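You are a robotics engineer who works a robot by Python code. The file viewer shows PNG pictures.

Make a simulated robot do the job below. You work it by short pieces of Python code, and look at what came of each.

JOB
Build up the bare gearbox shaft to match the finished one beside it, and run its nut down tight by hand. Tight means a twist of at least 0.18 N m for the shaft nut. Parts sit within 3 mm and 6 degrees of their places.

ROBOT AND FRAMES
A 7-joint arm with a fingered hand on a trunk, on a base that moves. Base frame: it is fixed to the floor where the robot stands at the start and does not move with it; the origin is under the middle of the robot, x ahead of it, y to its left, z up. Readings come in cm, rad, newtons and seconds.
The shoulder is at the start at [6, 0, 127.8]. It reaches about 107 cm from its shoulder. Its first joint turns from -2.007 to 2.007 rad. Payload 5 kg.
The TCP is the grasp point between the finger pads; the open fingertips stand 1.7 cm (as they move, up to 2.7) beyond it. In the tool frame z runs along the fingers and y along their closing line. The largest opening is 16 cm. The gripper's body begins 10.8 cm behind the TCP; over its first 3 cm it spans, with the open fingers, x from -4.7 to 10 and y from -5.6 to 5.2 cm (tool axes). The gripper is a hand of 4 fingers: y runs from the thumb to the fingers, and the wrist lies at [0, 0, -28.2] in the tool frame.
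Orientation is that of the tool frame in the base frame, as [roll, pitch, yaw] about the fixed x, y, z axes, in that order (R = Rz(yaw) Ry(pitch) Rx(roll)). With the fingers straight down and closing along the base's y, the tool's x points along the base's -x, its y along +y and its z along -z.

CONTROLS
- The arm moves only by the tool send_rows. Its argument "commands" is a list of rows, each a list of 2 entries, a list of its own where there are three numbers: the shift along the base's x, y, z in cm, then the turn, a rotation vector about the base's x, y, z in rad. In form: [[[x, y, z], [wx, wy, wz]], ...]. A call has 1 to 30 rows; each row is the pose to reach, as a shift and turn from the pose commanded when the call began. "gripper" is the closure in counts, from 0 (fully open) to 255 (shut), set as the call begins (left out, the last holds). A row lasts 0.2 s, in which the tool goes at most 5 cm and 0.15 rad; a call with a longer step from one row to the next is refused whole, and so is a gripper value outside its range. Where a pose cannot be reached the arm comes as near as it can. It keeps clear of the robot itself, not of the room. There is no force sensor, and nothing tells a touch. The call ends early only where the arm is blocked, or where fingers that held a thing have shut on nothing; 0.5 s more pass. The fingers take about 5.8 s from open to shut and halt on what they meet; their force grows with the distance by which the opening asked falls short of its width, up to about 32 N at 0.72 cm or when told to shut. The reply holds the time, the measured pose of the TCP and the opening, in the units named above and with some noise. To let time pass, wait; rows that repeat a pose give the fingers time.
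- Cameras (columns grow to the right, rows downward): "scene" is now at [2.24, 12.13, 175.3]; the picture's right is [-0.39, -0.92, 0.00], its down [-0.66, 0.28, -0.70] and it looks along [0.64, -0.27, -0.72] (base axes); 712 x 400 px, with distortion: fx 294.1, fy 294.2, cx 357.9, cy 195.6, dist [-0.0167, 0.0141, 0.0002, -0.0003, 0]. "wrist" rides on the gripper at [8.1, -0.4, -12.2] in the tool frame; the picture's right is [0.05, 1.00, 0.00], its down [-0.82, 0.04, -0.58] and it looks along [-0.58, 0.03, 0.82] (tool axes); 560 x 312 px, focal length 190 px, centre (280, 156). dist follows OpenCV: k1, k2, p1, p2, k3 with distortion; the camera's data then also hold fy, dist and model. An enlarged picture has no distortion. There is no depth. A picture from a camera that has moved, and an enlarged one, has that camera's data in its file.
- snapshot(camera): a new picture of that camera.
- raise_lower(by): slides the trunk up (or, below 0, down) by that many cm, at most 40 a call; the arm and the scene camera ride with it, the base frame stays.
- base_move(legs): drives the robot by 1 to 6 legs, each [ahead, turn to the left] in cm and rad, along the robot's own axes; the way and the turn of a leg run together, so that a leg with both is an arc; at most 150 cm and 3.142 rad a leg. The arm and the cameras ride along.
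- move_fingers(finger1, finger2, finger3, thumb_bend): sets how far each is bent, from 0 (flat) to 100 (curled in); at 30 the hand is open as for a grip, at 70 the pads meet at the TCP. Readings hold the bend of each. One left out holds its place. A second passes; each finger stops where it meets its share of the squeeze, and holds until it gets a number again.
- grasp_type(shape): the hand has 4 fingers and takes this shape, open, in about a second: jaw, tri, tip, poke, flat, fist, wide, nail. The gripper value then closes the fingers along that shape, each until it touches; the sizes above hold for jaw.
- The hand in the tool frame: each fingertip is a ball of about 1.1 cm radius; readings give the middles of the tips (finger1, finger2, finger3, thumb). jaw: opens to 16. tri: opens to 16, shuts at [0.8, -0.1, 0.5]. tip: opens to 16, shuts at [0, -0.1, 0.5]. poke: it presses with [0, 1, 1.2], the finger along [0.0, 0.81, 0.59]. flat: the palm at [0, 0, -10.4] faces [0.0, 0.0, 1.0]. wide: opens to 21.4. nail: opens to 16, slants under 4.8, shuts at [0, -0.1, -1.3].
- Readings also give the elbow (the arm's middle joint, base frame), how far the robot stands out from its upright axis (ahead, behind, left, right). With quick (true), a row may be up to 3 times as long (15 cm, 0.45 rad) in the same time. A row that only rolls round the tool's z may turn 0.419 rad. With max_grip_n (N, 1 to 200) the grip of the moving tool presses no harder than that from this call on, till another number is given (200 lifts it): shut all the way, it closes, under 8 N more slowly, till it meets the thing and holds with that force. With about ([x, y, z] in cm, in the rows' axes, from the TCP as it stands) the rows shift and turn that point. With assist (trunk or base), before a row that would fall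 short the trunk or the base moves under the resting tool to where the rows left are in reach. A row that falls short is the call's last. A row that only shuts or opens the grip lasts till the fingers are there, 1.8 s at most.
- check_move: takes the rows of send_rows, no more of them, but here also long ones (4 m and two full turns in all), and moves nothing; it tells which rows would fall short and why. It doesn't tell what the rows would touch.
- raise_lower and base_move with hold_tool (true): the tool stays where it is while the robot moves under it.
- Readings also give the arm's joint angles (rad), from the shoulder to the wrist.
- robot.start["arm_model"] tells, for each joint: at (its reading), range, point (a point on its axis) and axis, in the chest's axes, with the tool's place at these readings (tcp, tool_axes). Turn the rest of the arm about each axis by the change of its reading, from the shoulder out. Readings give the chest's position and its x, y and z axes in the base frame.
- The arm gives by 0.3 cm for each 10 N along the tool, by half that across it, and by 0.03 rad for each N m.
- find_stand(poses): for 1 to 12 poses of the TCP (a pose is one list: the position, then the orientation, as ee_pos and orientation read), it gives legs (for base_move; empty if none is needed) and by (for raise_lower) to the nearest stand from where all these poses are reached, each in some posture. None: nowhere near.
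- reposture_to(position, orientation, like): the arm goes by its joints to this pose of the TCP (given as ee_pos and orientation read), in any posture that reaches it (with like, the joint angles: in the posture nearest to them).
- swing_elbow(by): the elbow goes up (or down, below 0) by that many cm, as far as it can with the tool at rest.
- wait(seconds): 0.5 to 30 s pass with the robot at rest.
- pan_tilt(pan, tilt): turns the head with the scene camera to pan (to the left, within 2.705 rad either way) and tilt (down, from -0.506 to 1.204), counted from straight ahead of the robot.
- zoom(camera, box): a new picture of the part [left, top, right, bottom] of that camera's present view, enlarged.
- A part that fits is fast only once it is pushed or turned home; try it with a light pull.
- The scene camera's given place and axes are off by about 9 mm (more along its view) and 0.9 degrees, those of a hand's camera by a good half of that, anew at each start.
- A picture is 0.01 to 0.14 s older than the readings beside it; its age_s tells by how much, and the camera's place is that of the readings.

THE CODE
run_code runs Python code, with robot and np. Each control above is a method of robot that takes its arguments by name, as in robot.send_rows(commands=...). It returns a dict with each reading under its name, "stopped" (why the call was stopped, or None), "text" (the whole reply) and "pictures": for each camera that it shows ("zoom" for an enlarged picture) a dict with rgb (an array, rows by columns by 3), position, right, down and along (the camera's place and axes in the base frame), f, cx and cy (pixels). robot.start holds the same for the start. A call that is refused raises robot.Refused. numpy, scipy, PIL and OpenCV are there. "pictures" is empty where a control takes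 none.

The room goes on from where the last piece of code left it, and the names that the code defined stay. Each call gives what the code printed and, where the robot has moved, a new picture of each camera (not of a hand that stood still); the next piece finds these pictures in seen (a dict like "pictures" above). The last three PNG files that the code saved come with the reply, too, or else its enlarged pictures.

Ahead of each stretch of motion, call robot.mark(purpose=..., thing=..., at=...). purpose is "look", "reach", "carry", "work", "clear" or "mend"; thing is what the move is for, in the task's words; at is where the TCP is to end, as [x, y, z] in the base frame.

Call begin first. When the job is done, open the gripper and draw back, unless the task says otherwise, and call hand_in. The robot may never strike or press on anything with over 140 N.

Request:
begin()

```text
The code runs in /workdir/runs/start0.
time: 0.0
ee_pos: [42.7, -29.55, 119.94]
orientation: [-3.141, 0.0, -3.142]
opening: 16.0
shape: jaw
bend: [30.0, 30.0, 30.0, 30.0]
fingertips: [[3.02, 9.06, 0.7], [-0.01, 8.9, 0.7], [-3.01, 9.07, 0.72], [0.06, -9.18, 0.42]]
joint angles: [0.375, 0.204, -0.339, 1.913, -0.257, 1.218, -2.655]
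elbow: [16.05, -5.52, 164.91]
trunk travel left (down, up): [-88.7, 10.3]
robot x, y, heading: [0.16, 0.06, 0.006]
stands out: [49.2, 30.2, 34.5, 40.4]
chest position: [-0.04, -0.05, 127.73]
chest axes: [[1.0, 0.0, 0.0], [0.0, 1.0, 0.0], [0.0, 0.0, 1.0]]
head pan, tilt: [-0.403, 0.799]
at 0 s; pictures: scene, wrist
```

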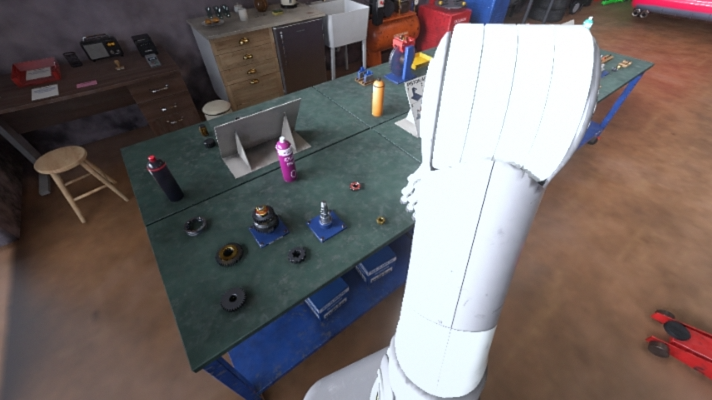

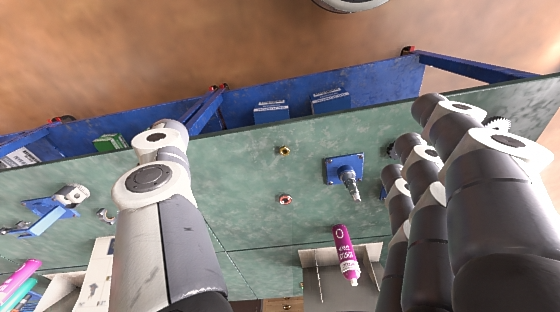

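```python
from PIL import Image
import cv2
print(robot.start.keys())
print(robot.start['arm_model'])
for k,p in robot.start['pictures'].items():
    print(k,{a:b for a,b in p.items() if a!='rgb'})
z=robot.zoom(camera='scene',box=[170,160,410,330])
p=z['pictures']['zoom'];print({a:b for a,b in p.items() if a!='rgb'},p['rgb'].shape)
Z0=p
z=robot.zoom(camera='scene',box=[235,190,355,270]);Z1=z['pictures']['zoom']
z=robot.zoom(camera='scene',box=[175,205,295,325]);Z2=z['pictures']['zoom']
```

```text
dict_keys(['stopped', 'text', 'time', 'ee_pos', 'orientation', 'opening', 'shape', 'bend', 'fingertips', 'joint angles', 'elbow', 'trunk travel left (down, up)', 'robot x, y, heading', 'stands out', 'chest position', 'chest axes', 'head pan, tilt', 'pictures', 'arm_model'])
{'at': [0.37594, 0.20473, -0.33859, 1.91323, -0.25709, 1.21772, -2.65447], 'range': [[-1.95477, 1.95477], [-0.31416, 2.70526], [-2.56563, 2.56563], [0.03491, 2.56563], [-2.86234, 2.86234], [-2.86234, 2.86234], [-3.00197, 3.00197]], 'point': [[6.0, 0.0, -9.99], [6.0, 0.0, 0.01], [8.19, -0.86, 11.37], [16.22, -5.45, 37.13], [25.84, -13.95, 34.11], [42.7, -29.6, 20.5], [42.7, -29.6, 13.5]], 'axis': [[0.0, 0.0, -1.0], [0.3672, 0.9301, 0.0], [0.189, -0.0746, 0.9791], [0.6489, 0.7579, -0.0675], [0.6308, -0.5854, -0.5093], [0.7652, 0.4053, -0.5002], [0.0001, -0.0001, -1.0]], 'slides': [False, False, False, False, False, False, False], 'tcp': [42.7, -29.6, -7.67], 'tool_axes': [[-1.0, 0.0, 0.0], [0.0, 1.0, -0.0001], [0.0001, -0.0001, -1.0]]}
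scene {'position': array([  2.24,  12.13, 175.3 ]), 'right': array([-0.3931, -0.9195,  0.    ]), 'down': array([-0.6598,  0.2821, -0.6965]), 'along': array([ 0.6404, -0.2738, -0.7175]), 'f': 294.1, 'cx': 357.9, 'cy': 195.6, 'fy': 294.2, 'dist': array([-0.0167,  0.0141,  0.0002, -0.0003,  0.    ]), 'model': 'radial', 'age_s': 0.056}
wrist {'position': array([ 34.66, -30.25, 132.31]), 'right': array([-5.140e-02,  9.987e-01, -6.000e-04]), 'down': array([0.8151, 0.0423, 0.5779]), 'along': array([ 0.5771,  0.0292, -0.8162]), 'f': 189.6, 'cx': 280.0, 'cy': 156.0, 'age_s': 0.026}
{'position': array([  2.24,  12.13, 175.3 ]), 'right': array([-0.3931, -0.9195,  0.    ]), 'down': array([-0.6598,  0.2821, -0.6965]), 'along': array([ 0.6404, -0.2738, -0.7175]), 'f': 685.4, 'cx': 514.7, 'cy': 83.3, 'age_s': 0.056} (398, 712, 3)
at 0 s; pictures: 002_zoom.png, 003_zoom.png, 004_zoom.png
```

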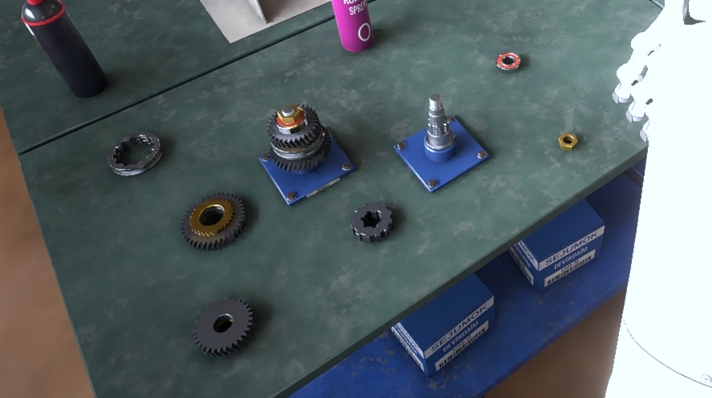

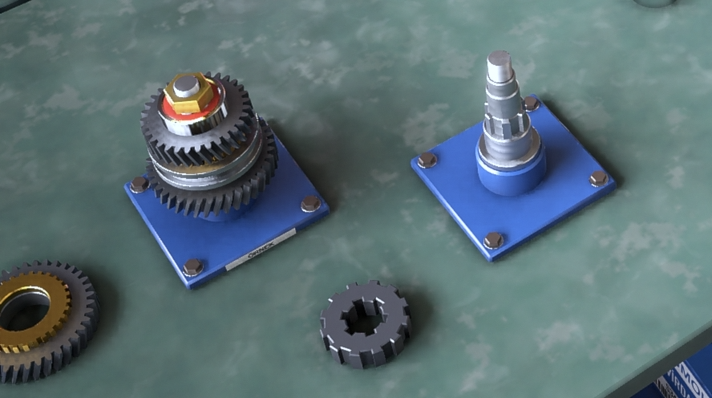

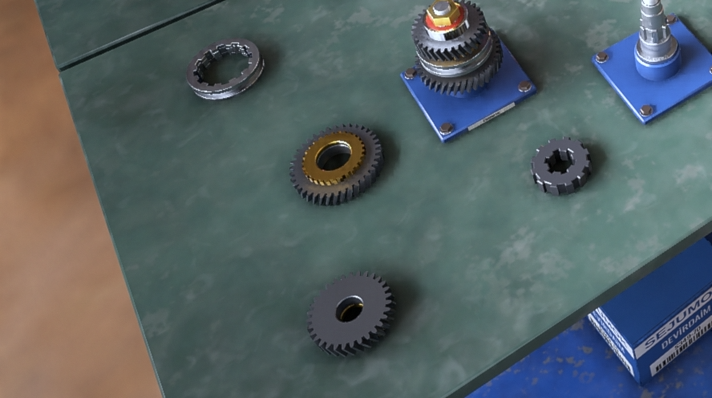

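```python
def zm(cam,cx,cy,w,h=None):
    if h is None: h=w*(400/712 if cam=='scene' else 312/560)
    return robot.zoom(camera=cam,box=[cx-w/2,cy-h/2,cx+w/2,cy+h/2])['pictures']['zoom']
def save(name,img):
    Image.fromarray(img).save(name)
def info(p): return {a:b for a,b in p.items() if a!='rgb'}
S={}
for n,(cx,cy) in dict(ref=(265,222),shaft=(325,219),sleeve=(196,226),g1=(229,254),g2=(234,299),hub=(297,256),brg=(356,186),nut=(381,220)).items():
    S[n]=zm('scene',cx,cy,80 if n in('ref','shaft') else 60)
    print(n,S[n]['rgb'].shape,S[n]['f'],S[n]['cx'],S[n]['cy'])
save('a.png',np.vstack([S['ref']['rgb'],S['shaft']['rgb']]))
save('b.png',np.vstack([np.hstack([S[a]['rgb'][:,156:556] for a in ('sleeve','g1','g2')]),np.hstack([S[a]['rgb'][:,156:556] for a in ('hub','brg','nut')])]))
```

```text
ref (398, 712, 3) 2596.6 1177.5 -34.8
shaft (398, 712, 3) 2596.6 646.6 -8.2
sleeve (398, 712, 3) 3447.1 2259.6 -158.8
g1 (398, 712, 3) 3438.6 1867.1 -485.8
g2 (398, 712, 3) 3430.2 1805.8 -1010.9
hub (398, 712, 3) 3455.6 1072.7 -511.7
brg (398, 712, 3) 3464.2 378.5 312.0
nut (398, 712, 3) 3464.2 83.7 -88.7
at 0 s; pictures: a.png, b.png
```

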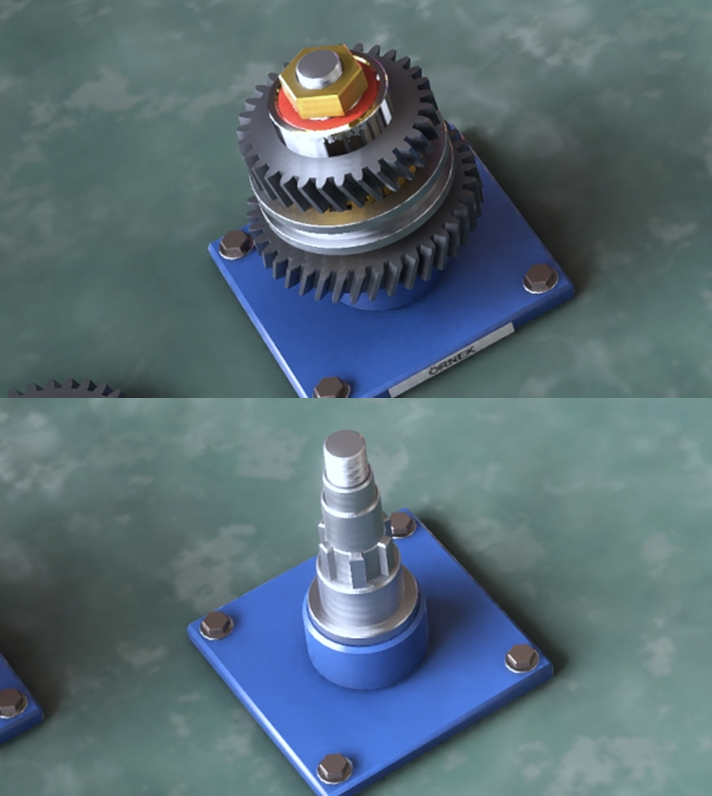

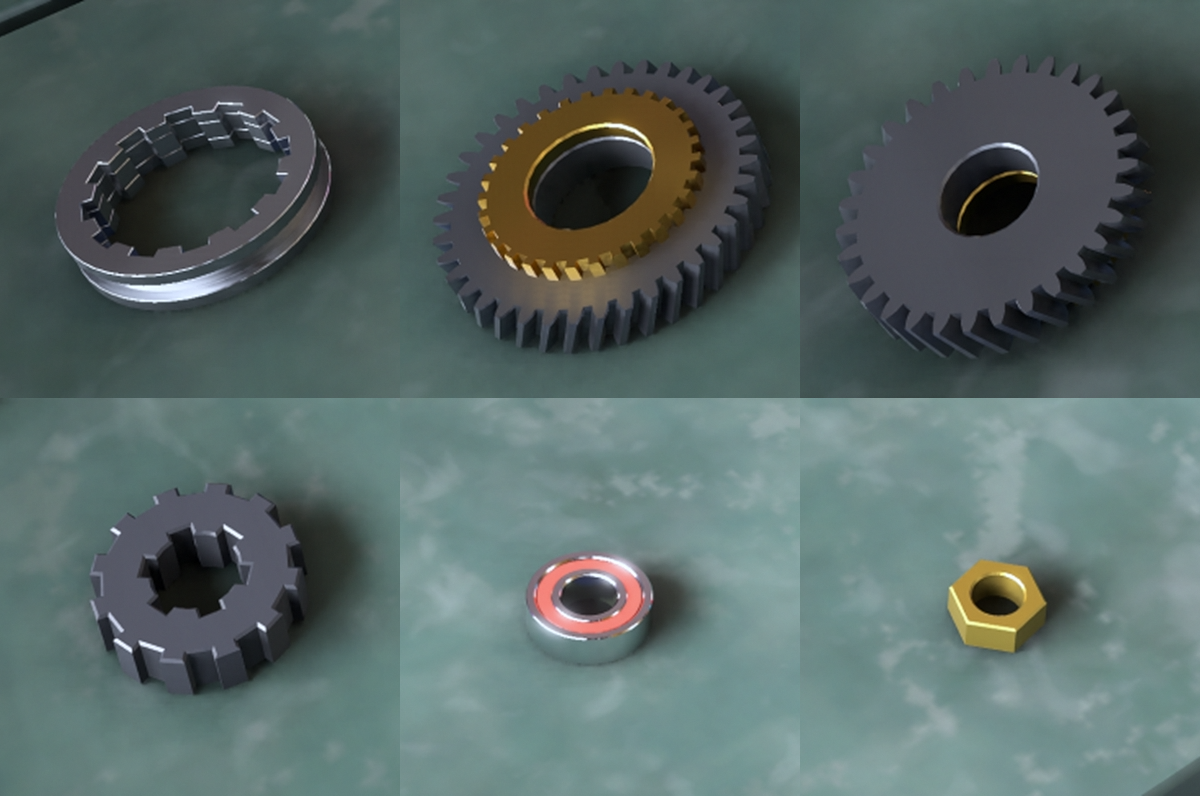

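```python
W={}
for n,(cx,cy,w) in dict(shaft=(345,178,100),nut=(284,151,50),brg=(286,200,50),all=(335,175,180)).items():
    W[n]=zm('wrist',cx,cy,w)
    print(n,W[n]['rgb'].shape,info(W[n]))
save('a.png',np.vstack([np.hstack([W['shaft']['rgb'],W['all']['rgb']]),np.hstack([W['nut']['rgb'],W['brg']['rgb']])]))
S['ref2']=zm('scene',265,222,60);
S['shaft2']=zm('scene',325,212,50);
save('b.png',cv2.resize(S['ref2']['rgb'],None,fx=2,fy=2,interpolation=cv2.INTER_CUBIC))
save('c.png',cv2.resize(S['shaft']['rgb'],None,fx=2,fy=2,interpolation=cv2.INTER_CUBIC))
```

```text
shaft (312, 560, 3) {'position': array([ 34.66, -30.25, 132.31]), 'right': array([-5.140e-02,  9.987e-01, -6.000e-04]), 'down': array([0.8151, 0.0423, 0.5779]), 'along': array([ 0.5771,  0.0292, -0.8162]), 'f': 1060.3, 'cx': -83.4, 'cy': 33.0, 'age_s': 0.026}
nut (312, 560, 3) {'position': array([ 34.66, -30.25, 132.31]), 'right': array([-5.140e-02,  9.987e-01, -6.000e-04]), 'down': array([0.8151, 0.0423, 0.5779]), 'along': array([ 0.5771,  0.0292, -0.8162]), 'f': 2123.9, 'cx': 235.2, 'cy': 212.0, 'age_s': 0.026}
brg (312, 560, 3) {'position': array([ 34.66, -30.25, 132.31]), 'right': array([-5.140e-02,  9.987e-01, -6.000e-04]), 'down': array([0.8151, 0.0423, 0.5779]), 'along': array([ 0.5771,  0.0292, -0.8162]), 'f': 2123.9, 'cx': 212.8, 'cy': -336.8, 'age_s': 0.026}
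all (312, 560, 3) {'position': array([ 34.66, -30.25, 132.31]), 'right': array([-5.140e-02,  9.987e-01, -6.000e-04]), 'down': array([0.8151, 0.0423, 0.5779]), 'along': array([ 0.5771,  0.0292, -0.8162]), 'f': 590.0, 'cx': 108.9, 'cy': 96.9, 'age_s': 0.026}
at 0 s; pictures: a.png, b.png, c.png
```

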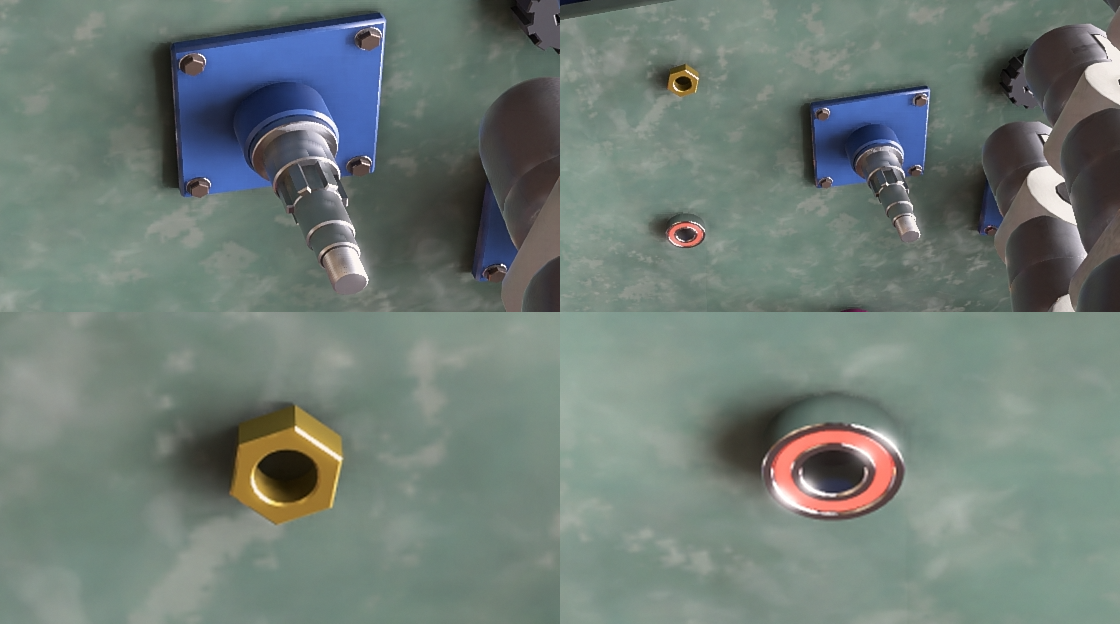

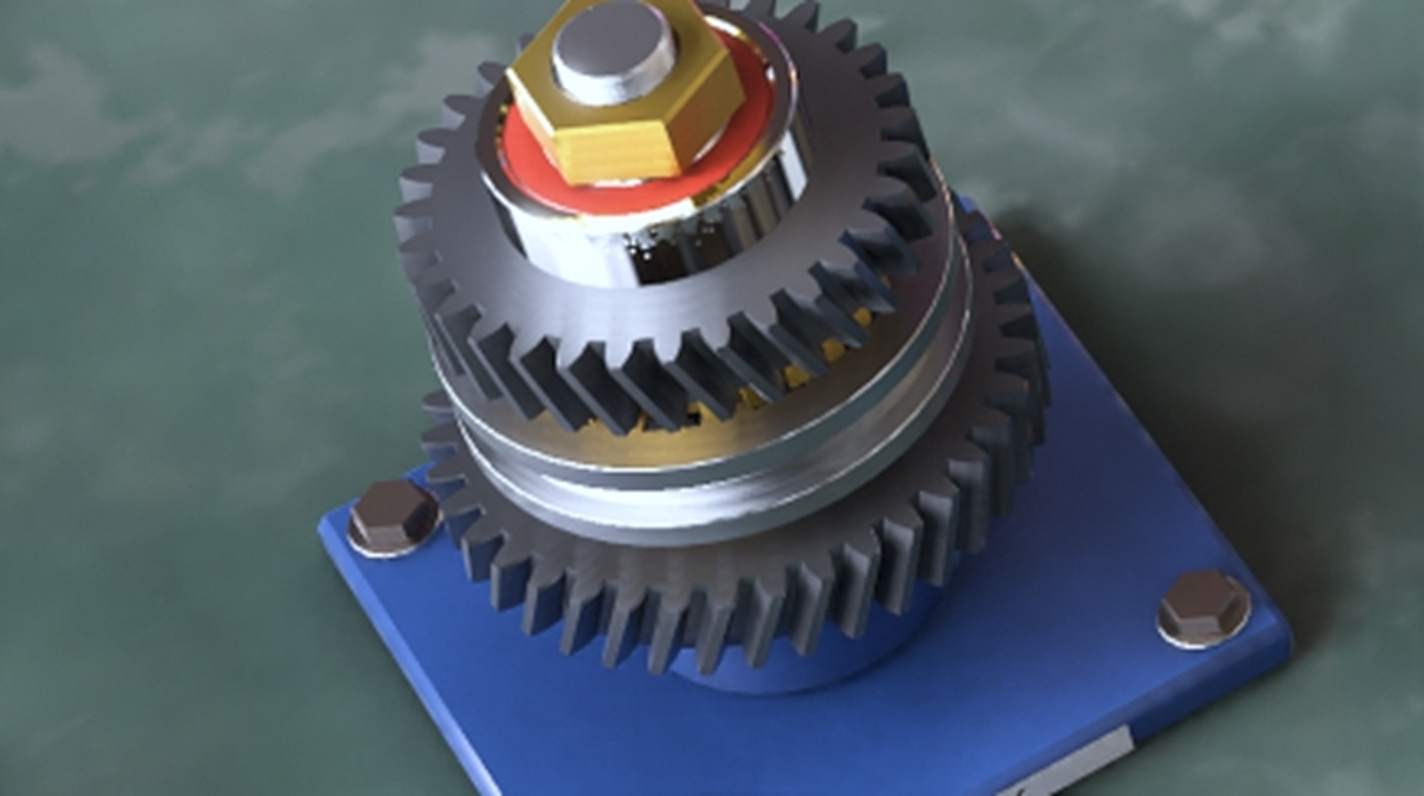

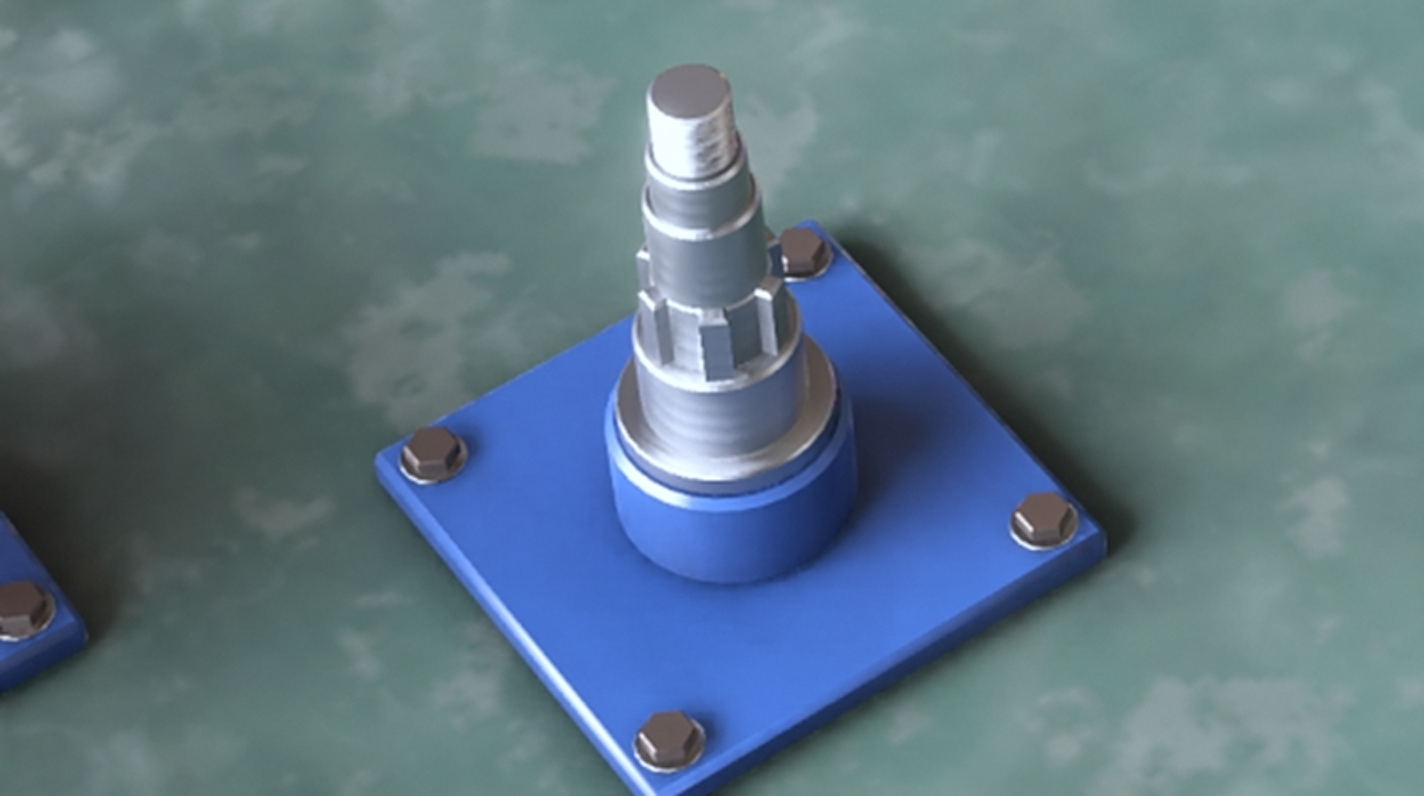

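```python
np.set_printoptions(precision=3,suppress=True,linewidth=150)
def ray(p,u,v):
    d=p['along']+p['right']*(u-p['cx'])/p['f']+p['down']*(v-p['cy'])/p['f']
    return np.array(p['position'],float),d/np.linalg.norm(d)
def proj(p,X):
    d=np.asarray(X,float)-p['position']
    z=d@p['along']
    return np.stack([p['cx']+p['f']*(d@p['right'])/z,p['cy']+p['f']*(d@p['down'])/z],-1)
def onz(p,u,v,z):
    o,d=ray(p,u,v);return o+d*(z-o[2])/d[2]
def tri(*obs):
    A=np.zeros((3,3));b=np.zeros(3);R=[]
    for p,u,v in obs:
        o,d=ray(p,u,v);M=np.eye(3)-np.outer(d,d);A+=M;b+=M@o;R.append((o,M))
    X=np.linalg.solve(A,b)
    return X,np.array([np.linalg.norm(M@(X-o)) for o,M in R])
pairs={'top':((S['shaft'],344.5,45.5),(W['shaft'],350.5,284)),
'b_near_left':((S['shaft'],334,366.5),(W['shaft'],370,41)),
'b_near_right':((S['shaft'],521,256),(W['shaft'],193,66)),
'b_far_left':((S['shaft'],215,223),(W['shaft'],361,168)),
'b_far_right':((S['shaft'],401,122),(W['shaft'],199,190)),
'nut':((S['nut'],997-800+156,594-398),(W['nut'],285,476-312)),
'brg':((S['brg'],589-400+156,596-398),(W['brg'],833-560,471-312))}
for k,v in pairs.items(): print(k,*tri(*v))
```

```text
top [76.053 -5.542 94.854] [0.077 0.077]
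b_near_left [69.708 -1.84  81.882] [0.161 0.161]
b_near_right [ 72.401 -11.7    81.537] [0.224 0.224]
b_far_left [79.724  0.645 81.737] [0.133 0.133]
b_far_right [82.272 -9.328 81.653] [0.14 0.14]
nut [ 69.494 -27.022  81.018] [0.295 0.295]
brg [ 92.796 -25.161  80.716] [0.092 0.092]
at 0 s; pictures: none, as the robot has not moved
```

```python
from scipy.optimize import least_squares
def fitc(p,pts,z):
    P=np.array([onz(p,u,v,z) for u,v in pts])[:,:2]
    c=P.mean(0)
    r=least_squares(lambda x:np.linalg.norm(P-x[:2],axis=1)-x[2],[*c,2])
    return r.x,np.abs(r.fun).max()
def off(pts,dx,dy): return [(u+dx,v+dy) for u,v in pts]
print('sleeve out',fitc(S['sleeve'],off([(56,215),(100,268),(160,275),(250,240),(315,145),(290,100),(230,86),(130,118),(75,170)],156,0),81.2))
print('g1 out',fitc(S['g1'],off([(433,243),(447,287),(480,316),(555,326),(640,300),(712,243),(755,165),(742,100),(693,68),(620,63),(545,87),(480,133),(441,198)],156-400,0),81.3))
print('g1 bore',fitc(S['g1'],off([(525,195),(540,223),(575,229),(630,205),(655,160),(640,130),(605,123),(550,148)],156-400,0),81.9))
print('g2 out',fitc(S['g2'],off([(836,232),(845,282),(880,317),(960,327),(1055,290),(1122,218),(1143,140),(1120,90),(1078,62),(1022,55),(965,69),(885,128),(850,180)],156-800,0),81.9))
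print('g2 bore',fitc(S['g2'],off([(939,205),(950,230),(975,236),(1020,215),(1039,172),(1025,148),(1000,143),(960,163)],156-800,0),81.9))
print('hub out',fitc(S['hub'],off([(91,565),(96,615),(120,645),(170,660),(228,650),(272,620),(302,573),(298,528),(265,497),(218,484),(165,491),(120,520)],156,-398),81.5))
print('brg out',fitc(S['brg'],off([(526,597),(545,627),(590,640),(635,626),(653,595),(635,565),(590,553),(545,566)],156-400,-398),80.9))
print('nut out',fitc(S['nut'],off([(948,587),(965,622),(1015,628),(1047,601),(1030,566),(980,560)],156-800,-398),81.0))
print('ref top',onz(S['ref'],318,67,94.85))
```

```text
sleeve out (array([97.365, 43.84 ,  4.167]), np.float64(0.07513626370753901))
g1 out (array([77.528, 32.706,  4.931]), np.float64(0.18809806872218893))
g1 bore (array([77.638, 32.657,  1.985]), np.float64(0.06451607660902825))
g2 out (array([58.314, 33.139,  4.085]), np.float64(0.12408697373421962))
g2 bore (array([58.301, 33.161,  1.364]), np.float64(0.04696884263327261))
hub out (array([67.161,  9.257,  3.318]), np.float64(0.10716690080983016))
brg out (array([ 92.748, -25.169,   2.471]), np.float64(0.031009508153464704))
nut out (array([ 69.876, -27.098,   1.712]), np.float64(0.08162729435833249))
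ref top [82.673 16.626 94.85 ]
at 0 s; pictures: none, as the robot has not moved
```

```python
sc=robot.start['pictures']['scene']
for uv in [(193,372),(300,300),(412,225),(121,150)]:
    print(uv,onz(sc,*uv,79.7))
print('base front',[onz(sc,305,393,z) for z in (20,30,40)],[onz(sc,385,349,z) for z in (20,30,40)])
print('shelf edge',[onz(sc,262,385,z) for z in (10,20,30)],[onz(sc,404,290,z) for z in (10,20,30)])
print('bottle',onz(sc,176,196,79.7),'spray',onz(sc,290,178,79.7))
o=[np.pi,0,np.pi]
P=dict(sleeve=[97.4,43.8,82],g1=[77.6,32.7,82],g2=[58.3,33.1,82],hub=[67.2,9.3,82],brg=[92.7,-25.2,82],nut=[69.7,-27,82],shaft=[76,-5.5,100])
print(robot.find_stand(poses=[v+o for v in P.values()]))
for k,v in P.items(): print(k,robot.find_stand(poses=[v+o]))
z=robot.zoom(camera='scene',box=[150,220,470,400])
z=robot.zoom(camera='wrist',box=[200,0,480,156])
```

```text
(193, 372) [41.403 46.737 79.7  ]
(300, 300) [50.159 12.86  79.7  ]
(412, 225) [ 63.226 -38.242  79.7  ]
(121, 150) [168.396  78.496  79.7  ]
base front [array([37.396, 22.737, 20.   ]), array([35.132, 22.054, 30.   ]), array([32.868, 21.371, 40.   ])] [array([ 39.604, -18.244,  20.   ]), array([ 37.198, -16.289,  30.   ]), array([ 34.792, -14.333,  40.   ])]
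shelf edge [array([50.959, 41.574, 10.   ]), array([48.012, 39.793, 20.   ]), array([45.065, 38.012, 30.   ])] [array([ 66.704, -45.376,  10.   ]), array([ 62.805, -41.897,  20.   ]), array([ 58.905, -38.418,  30.   ])]
bottle [119.687  51.423  79.7  ] spray [111.253   1.041  79.7  ]
{'stopped': None, 'text': 'legs: None\nby: None', 'legs': None, 'by': None, 'pictures': {}}
sleeve {'stopped': None, 'text': 'legs: [[0.0, 1.072], [93.97, 0.0], [0.0, -1.072]]\nby: 0.0', 'legs': [[0.0, 1.072], [93.97, 0.0], [0.0, -1.072]], 'by': 0.0, 'pictures': {}}
g1 {'stopped': None, 'text': 'legs: [[0.0, 0.785], [21.21, 0.0], [0.0, -0.785]]\nby: 0.0', 'legs': [[0.0, 0.785], [21.21, 0.0], [0.0, -0.785]], 'by': 0.0, 'pictures': {}}
g2 {'stopped': None, 'text': 'legs: []\nby: -10.0', 'legs': [], 'by': -10.0, 'pictures': {}}
hub {'stopped': None, 'text': 'legs: []\nby: -10.0', 'legs': [], 'by': -10.0, 'pictures': {}}
brg {'stopped': None, 'text': 'legs: [[0.0, -0.895], [48.02, 0.0], [0.0, 0.895]]\nby: 0.0', 'legs': [[0.0, -0.895], [48.02, 0.0], [0.0, 0.895]], 'by': 0.0, 'pictures': {}}
nut {'stopped': None, 'text': 'legs: [[0.0, -0.785], [10.61, 0.0], [0.0, 0.785]]\nby: 0.0', 'legs': [[0.0, -0.785], [10.61, 0.0], [0.0, 0.785]], 'by': 0.0, 'pictures': {}}
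shaft {'stopped': None, 'text': 'legs: [[7.5, 0.0]]\nby: 0.0', 'legs': [[7.5, 0.0]], 'by': 0.0, 'pictures': {}}
at 0 s; pictures: scene, wrist, 027_zoom.png, 028_zoom.png
```

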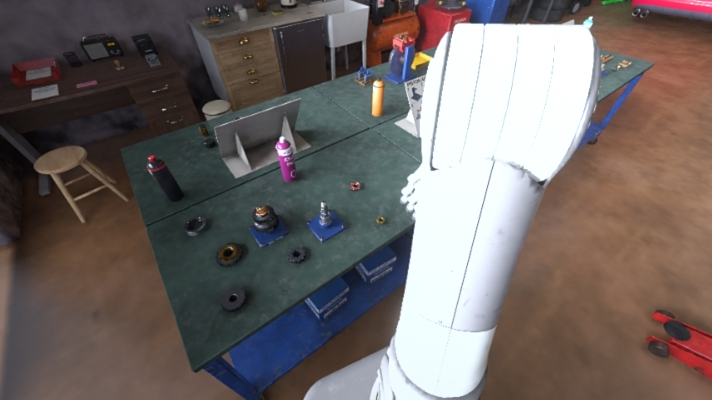

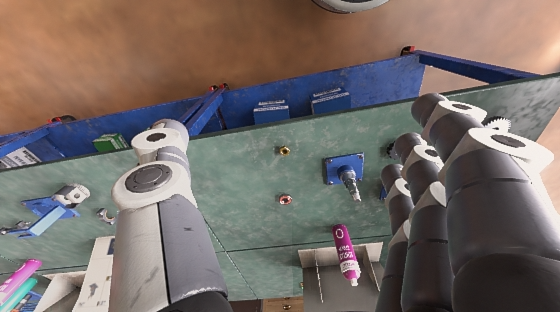

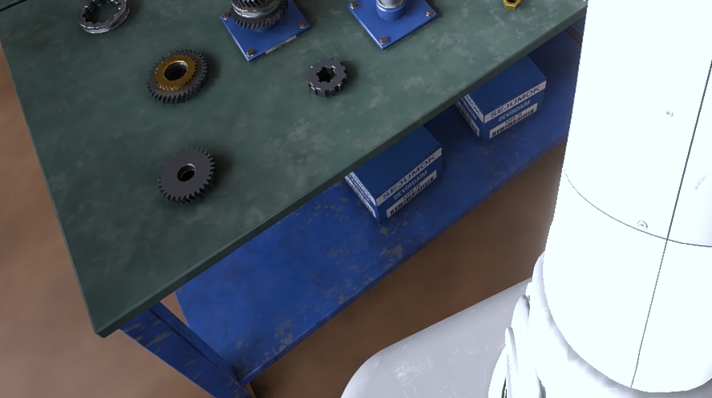

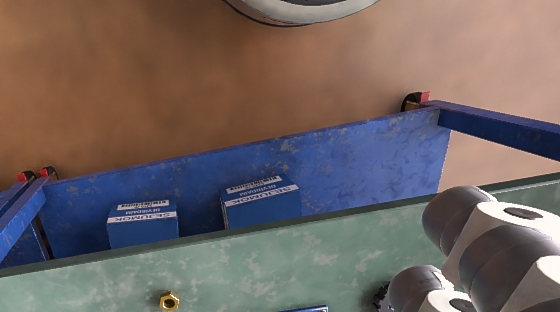

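```python
A=robot.zoom(camera='scene',box=[150,220,470,400])['pictures']['zoom']
B=robot.zoom(camera='wrist',box=[200,0,480,156])['pictures']['zoom']
n=np.array([.969,.249,0]);t=np.array([-.249,.969,0])
for z in (10,15,20,25,30):
    print(z,[round(onz(A,*q,z)@n,1) for q in [(250,385),(560,143)]],[round(onz(B,*q,z)@n,1) for q in [(420,109),(60,181)]])
for z in (0,10,20,30,40):
    print(z,[onz(B,*q,z)[:2] for q in [(225,2),(260,22),(295,27),(340,20),(380,1)]])
M=robot.start['arm_model']
from scipy.spatial.transform import Rotation as Rot
def fk(q,full=False):
    T=np.eye(4);pts=[]
    for i in range(7):
        a=np.array(M['axis'][i]);a=a/np.linalg.norm(a);p=np.array(M['point'][i])
        pts.append((T@np.r_[p,1])[:3])
        R=Rot.from_rotvec(a*(q[i]-M['at'][i])).as_matrix()
        Ti=np.eye(4);Ti[:3,:3]=R;Ti[:3,3]=p-R@p
        T=T@Ti
    tcp=(T@np.r_[M['tcp'],1])[:3];R=T[:3,:3]@np.array(M['tool_axes']).T
    return (tcp,R,np.array(pts)) if full else (tcp,R)
for q4 in (0.035,0.2,0.4,0.6):
    tcp,R,pts=fk([0,np.pi/2,0,q4,0,0,0],True);print(q4,tcp,np.linalg.norm(pts[5]-pts[1]))
print(R,pts)
```

```text
10 [np.float64(56.0), np.float64(56.1)] [np.float64(55.9), np.float64(54.7)]
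15 [np.float64(54.5), np.float64(54.6)] [np.float64(54.6), np.float64(53.5)]
20 [np.float64(52.9), np.float64(53.0)] [np.float64(53.4), np.float64(52.3)]
25 [np.float64(51.4), np.float64(51.5)] [np.float64(52.2), np.float64(51.2)]
30 [np.float64(49.9), np.float64(50.0)] [np.float64(51.0), np.float64(50.0)]
0 [array([ 24.61 , -13.229]), array([28.387, -2.892]), array([28.984,  7.082]), array([26.815, 19.11 ]), array([22.249, 28.583])]
10 [array([ 25.369, -14.515]), array([28.861, -4.96 ]), array([29.413,  4.26 ]), array([27.408, 15.38 ]), array([23.187, 24.136])]
20 [array([ 26.129, -15.802]), array([29.336, -7.028]), array([29.842,  1.439]), array([28.001, 11.649]), array([24.125, 19.689])]
30 [array([ 26.888, -17.088]), array([29.81 , -9.095]), array([30.271, -1.383]), array([28.594,  7.918]), array([25.063, 15.243])]
40 [array([ 27.648, -18.375]), array([ 30.284, -11.163]), array([30.7  , -4.204]), array([29.187,  4.188]), array([26.001, 10.796])]
0.035 [112.262  -0.004  -2.342] 78.12107124819944
0.2 [111.606  -0.005 -13.464] 78.39412834465348
0.4 [108.379  -0.005 -26.569] 78.01031134359641
0.6 [102.614  -0.004 -38.773] 76.84709157614135
[[-0.     0.565  0.825]
 [ 1.    -0.     0.   ]
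 [ 0.     0.825 -0.565]] [[  6.      0.     -9.99 ]
 [  6.      0.      0.01 ]
 [ 17.601   0.003   0.016]
 [ 44.684  -0.005  -3.937]
 [ 57.299  -0.002  -7.781]
 [ 79.362  -0.007 -22.869]
 [ 85.139  -0.007 -26.822]]
at 0 s; pictures: 030_zoom.png, 031_zoom.png
```

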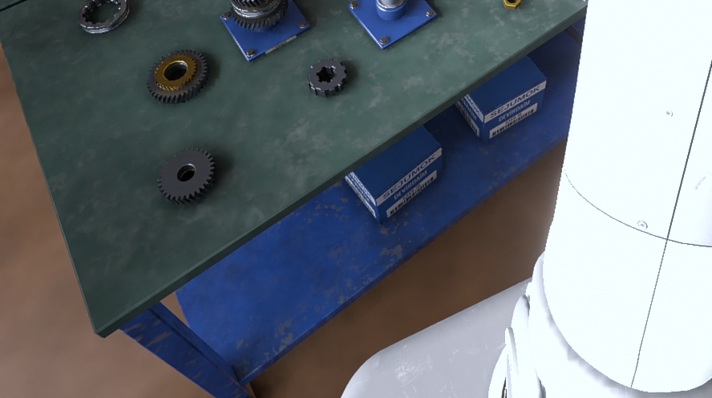

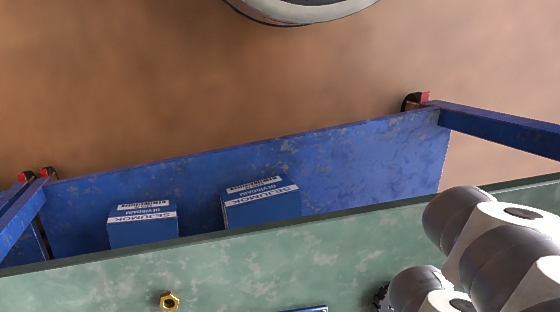

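```python
B2=zm('wrist',470,65,180);A2=zm('scene',240,365,120)
save('a.png',cv2.resize(B2['rgb'],None,fx=2,fy=2,interpolation=cv2.INTER_CUBIC))
save('b.png',A2['rgb'])
def circ(c,r,z,n=90,a0=0):
    a=a0+np.linspace(0,2*np.pi,n+1);return np.c_[c[0]+r*np.cos(a),c[1]+r*np.sin(a),np.full(n+1,z)]
def draw(p,curves,s=2,col=(0,255,0),img=None):
    im=cv2.resize(p['rgb'],None,fx=s,fy=s,interpolation=cv2.INTER_CUBIC) if img is None else img
    for C in curves:
        uv=(proj(p,C)+0.0)*s
        cv2.polylines(im,[np.round(uv*16).astype(np.int32)],False,col,1,cv2.LINE_AA,4)
    return im
c=np.array([76.04,-5.55])
def axisfit(p,pts,c):
    def res(x):
        return [np.linalg.norm(onz(p,u,v,x[0])[:2]-c)-x[1] for u,v in pts]
    r=least_squares(res,[88,2]);return r.x
c=onz(S['shaft'],344.5,45.5,94.85)[:2]
for nme,pts in dict(top=[(647,95),(731,88),(690,118)],brg=[(645,155),(747,150),(697,190)],g2=[(642,200),(762,195),(703,238)],spl=[(637,255),(640,298),(713,323),(784,287)],g1=[(633,335),(803,330),(720,392)],collar=[(615,405),(837,395),(728,482)],boss=[(604,425),(855,415),(732,511)],bossb=[(612,500),(858,485),(738,583)]).items():
    print(nme,axisfit(S['shaft'],np.array(pts)/2,c))
```

```text
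top [88.372  5.878]
brg [86.223  5.861]
g2 [83.781  6.64 ]
spl [89.219  1.705]
g1 [87.161  1.889]
collar [84.775  2.499]
boss [84.149  2.835]
bossb [81.563  2.831]
at 0 s; pictures: a.png, b.png
```

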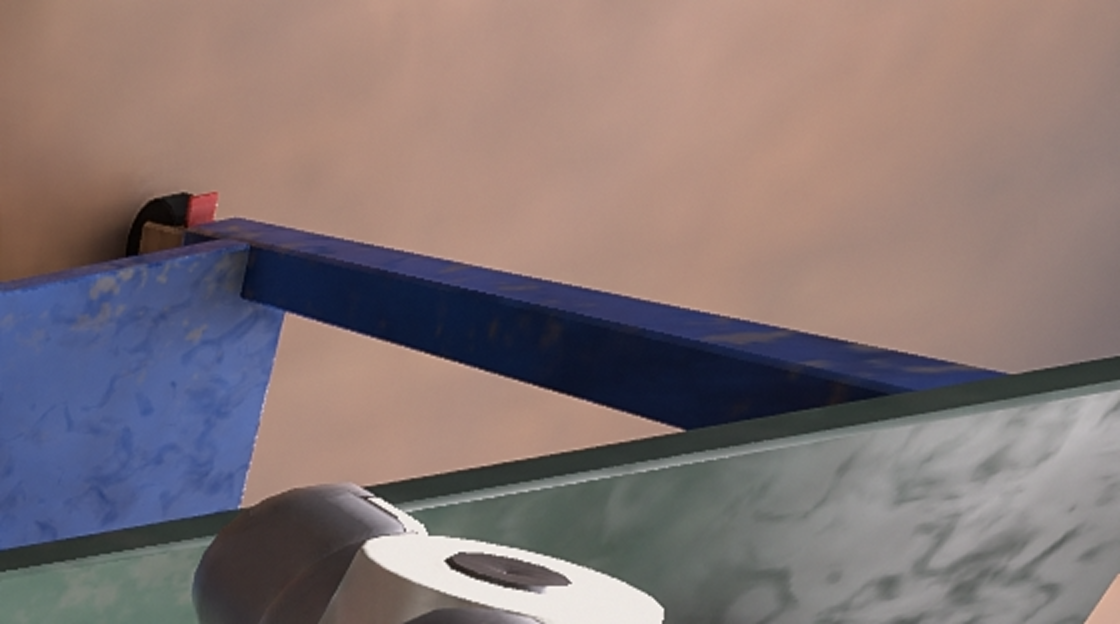

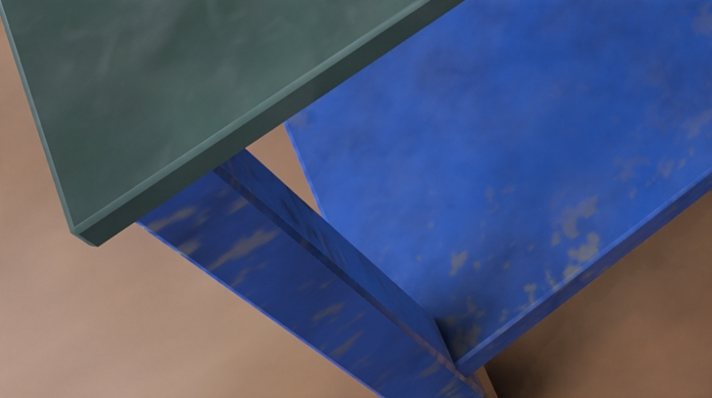

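```python
def axisfit(p,pts,c,z0):
    def res(x):
        return [np.linalg.norm(onz(p,u,v,x[0])[:2]-c)-x[1] for u,v in pts]
    r=least_squares(res,[z0,1]);return r.x
for nme,pts,z0 in [('top',[(647,95),(731,88),(690,118)],94.8),('brg',[(645,155),(747,150),(697,190)],93),('g2',[(642,200),(762,195),(703,238)],91.5)]:
    print(nme,axisfit(S['shaft'],np.array(pts)/2,c,z0))
X,e=tri((A2,454,361),(B2,250/2,247/2));print('shelf corner',X,e,X@n,X@t)
# leg near the top
for P_ in (onz(A2,214,168,74),onz(B2,915/2,390/2,72),onz(B2,915/2,390/2,75),onz(B2,1000/2,375/2,75)): print(P_,P_@n,P_@t)
print('edge wrist',[onz(B2,u/2,v/2,79.7)@n for u,v in [(0,573),(560,482),(1119,378)]])
print('edge scene',[onz(A2,u,v,79.7)@n for u,v in [(75,232),(445,0)]])
print('caster',[(onz(B2,u/2,v/2,8)@n,onz(B2,u/2,v/2,8)@t) for u,v in [(170,194),(217,192)]])
# part heights from vertical edges
def height(p,top,bot,zb=79.7):
    Pb=onz(p,*bot,zb)
    r=least_squares(lambda h:proj(p,Pb+[0,0,h[0]])-np.array(top),[1.]);return r.x[0],r.fun
print('nut',height(S['nut'],(1015-800+156,629-398),(1013-800+156,653-398)))
print('hub',height(S['hub'],(183+156,660-398),(193+156,694-398)))
print('sleeve',height(S['sleeve'],(146+156,133),(164+156,168)))
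print('brg',height(S['brg'],(589-400+156,640-398),(589-400+156,664-398)))
```

```text
top [94.97   0.894]
brg [92.927  1.091]
g2 [91.607  1.296]
shelf corner [44.785 42.014 23.204] [0.147 0.147] 53.858306375586544 29.559580786868572
[44.436 42.299 74.   ] 53.59098397812174 29.92357437250198
[44.534 44.716 72.   ] 54.28827151562832 32.240936047681004
[44.043 40.987 75.   ] 52.8837789845906 28.749797295516466
[43.22 44.34 75.  ] 52.92105881644489 32.20369945190848
edge wrist [np.float64(51.34198746179123), np.float64(51.91951129024815), np.float64(51.84461126258376)]
edge scene [np.float64(52.19130784050972), np.float64(51.435005986947175)]
caster [(np.float64(51.517565917172455), np.float64(30.792260548625755)), (np.float64(52.2033410097), np.float64(34.97389634437656))]
nut (np.float64(1.3293787968605018), array([0.347, 0.033]))
hub (np.float64(1.9990882389462725), array([ 0.257, -0.073]))
sleeve (np.float64(1.829645165694563), array([-3.312,  2.128]))
brg (np.float64(1.3078295061587213), array([-0.175,  0.002]))
at 0 s; pictures: none, as the robot has not moved
```

```python
cur=np.array(robot.start['ee_pos'])
for yaw in (1.57,3.0,0.3):
  for d in (72,75,76.5,77.5,78.3):
    r=robot.check_move(commands=[[list(np.array([6+d,0,99.6])-cur),[0,0,yaw]]])
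    print(yaw,d,r['text'])
for yaw in (-1.57,-3.0):
  for d in (72,75,76.5,77.5,78.3):
    r=robot.check_move(commands=[[list(np.array([6+d,0,99.6])-cur),[0,0,yaw]]])
    print(yaw,d,r['text'])
```

```text
1.57 72 would fall short: row 1 (row 1: joint 7 at its end (1 is at the shoulder); short by 3.8 cm and 0.122 rad; another posture of the arm reaches the last pose; with assist the robot looks for a place from which the rows are in reach)
fingertips at the last pose, as now bent (base frame): [[69.0, -3.0, 99.0], [69.0, 0.0, 99.0], [69.0, 3.0, 99.0], [87.2, -0.1, 99.3]]
1.57 75 would fall short: row 1 (row 1: joint 7 at its end (1 is at the shoulder); short by 5.8 cm and 0.175 rad; another posture of the arm reaches the last pose; with assist the robot looks for a place from which the rows are in reach)
fingertips at the last pose, as now bent (base frame): [[72.0, -3.0, 99.0], [72.0, 0.0, 99.0], [72.0, 3.0, 99.0], [90.2, -0.1, 99.3]]
1.57 76.5 would fall short: row 1 (row 1: joint 7 at its end (1 is at the shoulder); short by 7.1 cm and 0.209 rad; another posture of the arm reaches the last pose; with assist the robot looks for a place from which the rows are in reach)
fingertips at the last pose, as now bent (base frame): [[73.5, -3.0, 99.0], [73.5, 0.0, 99.0], [73.5, 3.0, 99.0], [91.7, -0.1, 99.3]]
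1.57 77.5 would fall short: row 1 (row 1: joint 7 at its end (1 is at the shoulder); short by 8.1 cm and 0.227 rad; another posture of the arm reaches the last pose; with assist the robot looks for a place from which the rows are in reach)
fingertips at the last pose, as now bent (base frame): [[74.5, -3.0, 99.0], [74.5, 0.0, 99.0], [74.5, 3.0, 99.0], [92.7, -0.1, 99.3]]
1.57 78.3 would fall short: row 1 (row 1: joint 7 at its end (1 is at the shoulder); short by 8.5 cm and 0.244 rad; another posture of the arm reaches the last pose; with assist the robot looks for a place from which the rows are in reach)
fingertips at the last pose, as now bent (base frame): [[75.3, -3.0, 99.0], [75.3, 0.0, 99.0], [75.3, 3.0, 99.0], [93.5, -0.1, 99.3]]
3.0 72 would fall short: row 1 (row 1: joint 7 at its end (1 is at the shoulder); short by 26.0 cm and 1.553 rad; another posture of the arm reaches the last pose; with assist the robot looks for a place from which the rows are in reach)
fingertips at the last pose, as now bent (base frame): [[79.7, -9.4, 99.0], [76.7, -9.0, 99.0], [73.8, -8.5, 99.0], [79.3, 9.1, 99.3]]
3.0 75 would fall short: row 1 (row 1: joint 7 at its end (1 is at the shoulder); short by 27.8 cm and 1.588 rad; another posture of the arm reaches the last pose; with assist the robot looks for a place from which the rows are in reach)
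fingertips at the last pose, as now bent (base frame): [[82.7, -9.4, 99.0], [79.7, -9.0, 99.0], [76.8, -8.5, 99.0], [82.3, 9.1, 99.3]]
3.0 76.5 would fall short: row 1 (row 1: joint 7 at its end (1 is at the shoulder); short by 28.6 cm and 1.606 rad; another posture of the arm reaches the last pose; with assist the robot looks for a place from which the rows are in reach)
fingertips at the last pose, as now bent (base frame): [[84.2, -9.4, 99.0], [81.2, -9.0, 99.0], [78.3, -8.5, 99.0], [83.8, 9.1, 99.3]]
3.0 77.5 would fall short: row 1 (row 1: joint 7 at its end (1 is at the shoulder); short by 29.1 cm and 1.606 rad; another posture of the arm reaches the last pose; with assist the robot looks for a place from which the rows are in reach)
fingertips at the last pose, as now bent (base frame): [[85.2, -9.4, 99.0], [82.2, -9.0, 99.0], [79.3, -8.5, 99.0], [84.8, 9.1, 99.3]]
3.0 78.3 would fall short: row 1 (row 1: joint 7 at its end (1 is at the shoulder); short by 29.7 cm and 1.623 rad; another posture of the arm reaches the last pose; with assist the robot looks for a place from which the rows are in reach)
fingertips at the last pose, as now bent (base frame): [[86.0, -9.4, 99.0], [83.0, -9.0, 99.0], [80.1, -8.5, 99.0], [85.6, 9.1, 99.3]]
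0.3 72 every row is in reach
fingertips at the last pose, as now bent (base frame): [[72.5, 7.7, 99.0], [75.3, 8.5, 99.0], [78.2, 9.4, 99.0], [80.7, -8.8, 99.3]]
0.3 75 every row is in reach
fingertips at the last pose, as now bent (base frame): [[75.5, 7.7, 99.0], [78.3, 8.5, 99.0], [81.2, 9.4, 99.0], [83.7, -8.8, 99.3]]
0.3 76.5 every row is in reach
fingertips at the last pose, as now bent (base frame): [[77.0, 7.7, 99.0], [79.8, 8.5, 99.0], [82.7, 9.4, 99.0], [85.2, -8.8, 99.3]]
0.3 77.5 every row is in reach
fingertips at the last pose, as now bent (base frame): [[78.0, 7.7, 99.0], [80.8, 8.5, 99.0], [83.7, 9.4, 99.0], [86.2, -8.8, 99.3]]
0.3 78.3 every row is in reach
fingertips at the last pose, as now bent (base frame): [[78.8, 7.7, 99.0], [81.6, 8.5, 99.0], [84.5, 9.4, 99.0], [87.0, -8.8, 99.3]]
-1.57 72 every row is in reach
fingertips at the last pose, as now bent (base frame): [[87.0, 3.0, 99.0], [87.0, 0.0, 99.0], [87.0, -3.0, 99.0], [68.8, -0.1, 99.3]]
-1.57 75 every row is in reach
fingertips at the last pose, as now bent (base frame): [[90.0, 3.0, 99.0], [90.0, 0.0, 99.0], [90.0, -3.0, 99.0], [71.8, -0.1, 99.3]]
-1.57 76.5 every row is in reach
fingertips at the last pose, as now bent (base frame): [[91.5, 3.0, 99.0], [91.5, 0.0, 99.0], [91.5, -3.0, 99.0], [73.3, -0.1, 99.3]]
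-1.57 77.5 every row is in reach
fingertips at the last pose, as now bent (base frame): [[92.5, 3.0, 99.0], [92.5, 0.0, 99.0], [92.5, -3.0, 99.0], [74.3, -0.1, 99.3]]
-1.57 78.3 every row is in reach
fingertips at the last pose, as now bent (base frame): [[93.3, 3.0, 99.0], [93.3, 0.0, 99.0], [93.3, -3.0, 99.0], [75.1, -0.1, 99.3]]
-3.0 72 every row is in reach
fingertips at the last pose, as now bent (base frame): [[82.2, -8.5, 99.0], [79.3, -9.0, 99.0], [76.3, -9.4, 99.0], [76.7, 9.1, 99.3]]
-3.0 75 every row is in reach
fingertips at the last pose, as now bent (base frame): [[85.2, -8.5, 99.0], [82.3, -9.0, 99.0], [79.3, -9.4, 99.0], [79.7, 9.1, 99.3]]
-3.0 76.5 every row is in reach
fingertips at the last pose, as now bent (base frame): [[86.7, -8.5, 99.0], [83.8, -9.0, 99.0], [80.8, -9.4, 99.0], [81.2, 9.1, 99.3]]
-3.0 77.5 every row is in reach
fingertips at the last pose, as now bent (base frame): [[87.7, -8.5, 99.0], [84.8, -9.0, 99.0], [81.8, -9.4, 99.0], [82.2, 9.1, 99.3]]
-3.0 78.3 every row is in reach
fingertips at the last pose, as now bent (base frame): [[88.5, -8.5, 99.0], [85.6, -9.0, 99.0], [82.6, -9.4, 99.0], [83.0, 9.1, 99.3]]
at 0 s; pictures: scene, wrist
```

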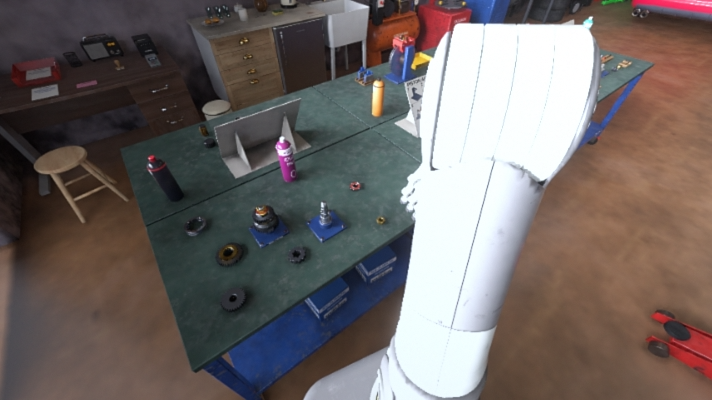

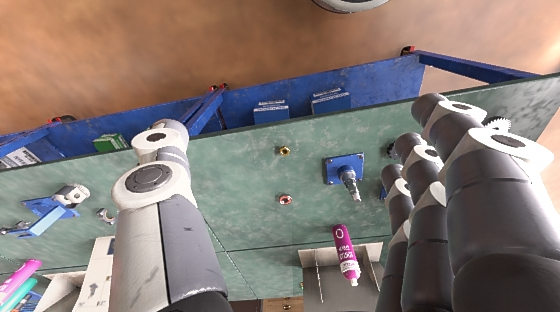

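```python
for i in range(4):
    r=robot.snapshot(camera='wrist')
    print(r['text'],r.keys(),info(r['pictures']['wrist']))
print(info(seen['wrist']),info(seen['scene']))
print([a for a in dir(robot) if not a.startswith('_')])
```

```text
taken dict_keys(['stopped', 'text', 'taken', 'pictures']) {'position': array([ 34.66, -30.25, 132.31]), 'right': array([-0.051,  0.999, -0.001]), 'down': array([0.815, 0.042, 0.578]), 'along': array([ 0.577,  0.029, -0.816]), 'f': 189.6, 'cx': 280.0, 'cy': 156.0, 'age_s': 0.026}
taken dict_keys(['stopped', 'text', 'taken', 'pictures']) {'position': array([ 34.66, -30.25, 132.31]), 'right': array([-0.051,  0.999, -0.001]), 'down': array([0.815, 0.042, 0.578]), 'along': array([ 0.577,  0.029, -0.816]), 'f': 189.6, 'cx': 280.0, 'cy': 156.0, 'age_s': 0.026}
taken dict_keys(['stopped', 'text', 'taken', 'pictures']) {'position': array([ 34.66, -30.25, 132.31]), 'right': array([-0.051,  0.999, -0.001]), 'down': array([0.815, 0.042, 0.578]), 'along': array([ 0.577,  0.029, -0.816]), 'f': 189.6, 'cx': 280.0, 'cy': 156.0, 'age_s': 0.026}
taken dict_keys(['stopped', 'text', 'taken', 'pictures']) {'position': array([ 34.66, -30.25, 132.31]), 'right': array([-0.051,  0.999, -0.001]), 'down': array([0.815, 0.042, 0.578]), 'along': array([ 0.577,  0.029, -0.816]), 'f': 189.6, 'cx': 280.0, 'cy': 156.0, 'age_s': 0.026}
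{'position': array([ 34.66, -30.25, 132.31]), 'right': array([-0.051,  0.999, -0.001]), 'down': array([0.815, 0.042, 0.578]), 'along': array([ 0.577,  0.029, -0.816]), 'f': 189.6, 'cx': 280.0, 'cy': 156.0, 'age_s': 0.026} {'position': array([  2.24,  12.13, 175.3 ]), 'right': array([-0.393, -0.919,  0.   ]), 'down': array([-0.66 ,  0.282, -0.697]), 'along': array([ 0.64 , -0.274, -0.718]), 'f': 294.1, 'cx': 357.9, 'cy': 195.6, 'fy': 294.2, 'dist': array([-0.017,  0.014,  0.   , -0.   ,  0.   ]), 'model': 'radial', 'age_s': 0.056}
['Refused', 'start']
at 0 s; pictures: none, as the robot has not moved
```

```python
import time,pickle
def mosaic(cam,s=4,box=None):
    Wd,Hd=(560,312) if cam=='wrist' else (712,400)
    f0,cx0,cy0=(189.6,280.,156.) if cam=='wrist' else (294.1,357.9,195.6)
    if box is None: box=[0,0,Wd,Hd]
    l,tp,r,b=box;l=max(l,0);tp=max(tp,0);r=min(r,Wd);b=min(b,Hd)
    tw,th=Wd/s,Hd/s
    nx=1 if r-l<=tw else int(np.ceil((r-l-tw)/(tw*0.9)))+1
    ny=1 if b-tp<=th else int(np.ceil((b-tp-th)/(th*0.9)))+1
    xs=np.linspace(l,r-tw,nx) if nx>1 else [min(max((l+r-tw)/2,0),Wd-tw)]
    ys=np.linspace(tp,b-th,ny) if ny>1 else [min(max((tp+b-th)/2,0),Hd-th)]
    Wo,Ho=int((r-l)*s),int((b-tp)*s)
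    acc=np.zeros((Ho,Wo,3),np.float32);ws=np.zeros((Ho,Wo),np.float32)
    F=f0*s;CX=(cx0-l)*s;CY=(cy0-tp)*s
    for x in xs:
        for y in ys:
            p=robot.zoom(camera=cam,box=[float(x),float(y),float(x+tw),float(y+th)])['pictures']['zoom']
            k=F/p['f'];h,w=p['rgb'].shape[:2]
            Aff=np.array([[k,0,CX-0.5-k*(p['cx']-0.5)],[0,k,CY-0.5-k*(p['cy']-0.5)]])
            wt=np.outer(np.minimum(np.minimum(np.arange(h),np.arange(h)[::-1])+.1,25),np.minimum(np.minimum(np.arange(w),np.arange(w)[::-1])+.1,45)).astype(np.float32)
            im=cv2.warpAffine(p['rgb'].astype(np.float32),Aff,(Wo,Ho),flags=cv2.INTER_CUBIC,borderMode=cv2.BORDER_REPLICATE)
            wt=cv2.warpAffine(wt,Aff,(Wo,Ho))
            acc+=im*wt[...,None];ws+=wt
    out=info(p);out.update(f=F,cx=CX,cy=CY,rgb=np.clip(acc/np.maximum(ws,1e-6)[...,None],0,255).astype(np.uint8))
    return out
def brief(r):
    for k in ('stopped','time','ee_pos','orientation','opening','bend','fingertips','joint angles','elbow','robot x, y, heading','chest position'):
        print(k,':',r.get(k))
t0=time.time()
V=[mosaic('wrist',4)];V[0]['r']=info(robot.start)
SC=[mosaic('scene',5,[160,160,410,330])]
print(time.time()-t0)
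robot.mark(purpose='reach',thing='large gear',at=[60.5,-14.6,120])
r=robot.base_move(legs=[[0,0.696],[23.2,0],[0,-0.696]])
brief(r)
V.append(mosaic('wrist',4));V[-1]['r']=r
print(info(r['pictures']['wrist']) if r['pictures'] else None)
save('a.png',cv2.resize(V[-1]['rgb'],None,fx=.6,fy=.6,interpolation=cv2.INTER_AREA))
```

```text
11.246323347091675
stopped : None
time : 5.6
ee_pos : [60.31, -15.32, 119.98]
orientation : [3.141, 0.0, 3.119]
opening : 16.0
bend : [30.0, 30.0, 30.0, 30.0]
fingertips : [[3.08, 8.99, 0.56], [0.03, 8.99, 0.62], [-2.98, 8.97, 0.61], [0.06, -9.18, 0.42]]
joint angles : [0.377, 0.204, -0.339, 1.915, -0.257, 1.216, -2.655]
elbow : [34.73, 9.4, 164.93]
robot x, y, heading : [18.39, 14.96, -0.025]
chest position : [18.43, 15.36, 127.77]
None
at 6 s; pictures: scene, wrist, a.png
```

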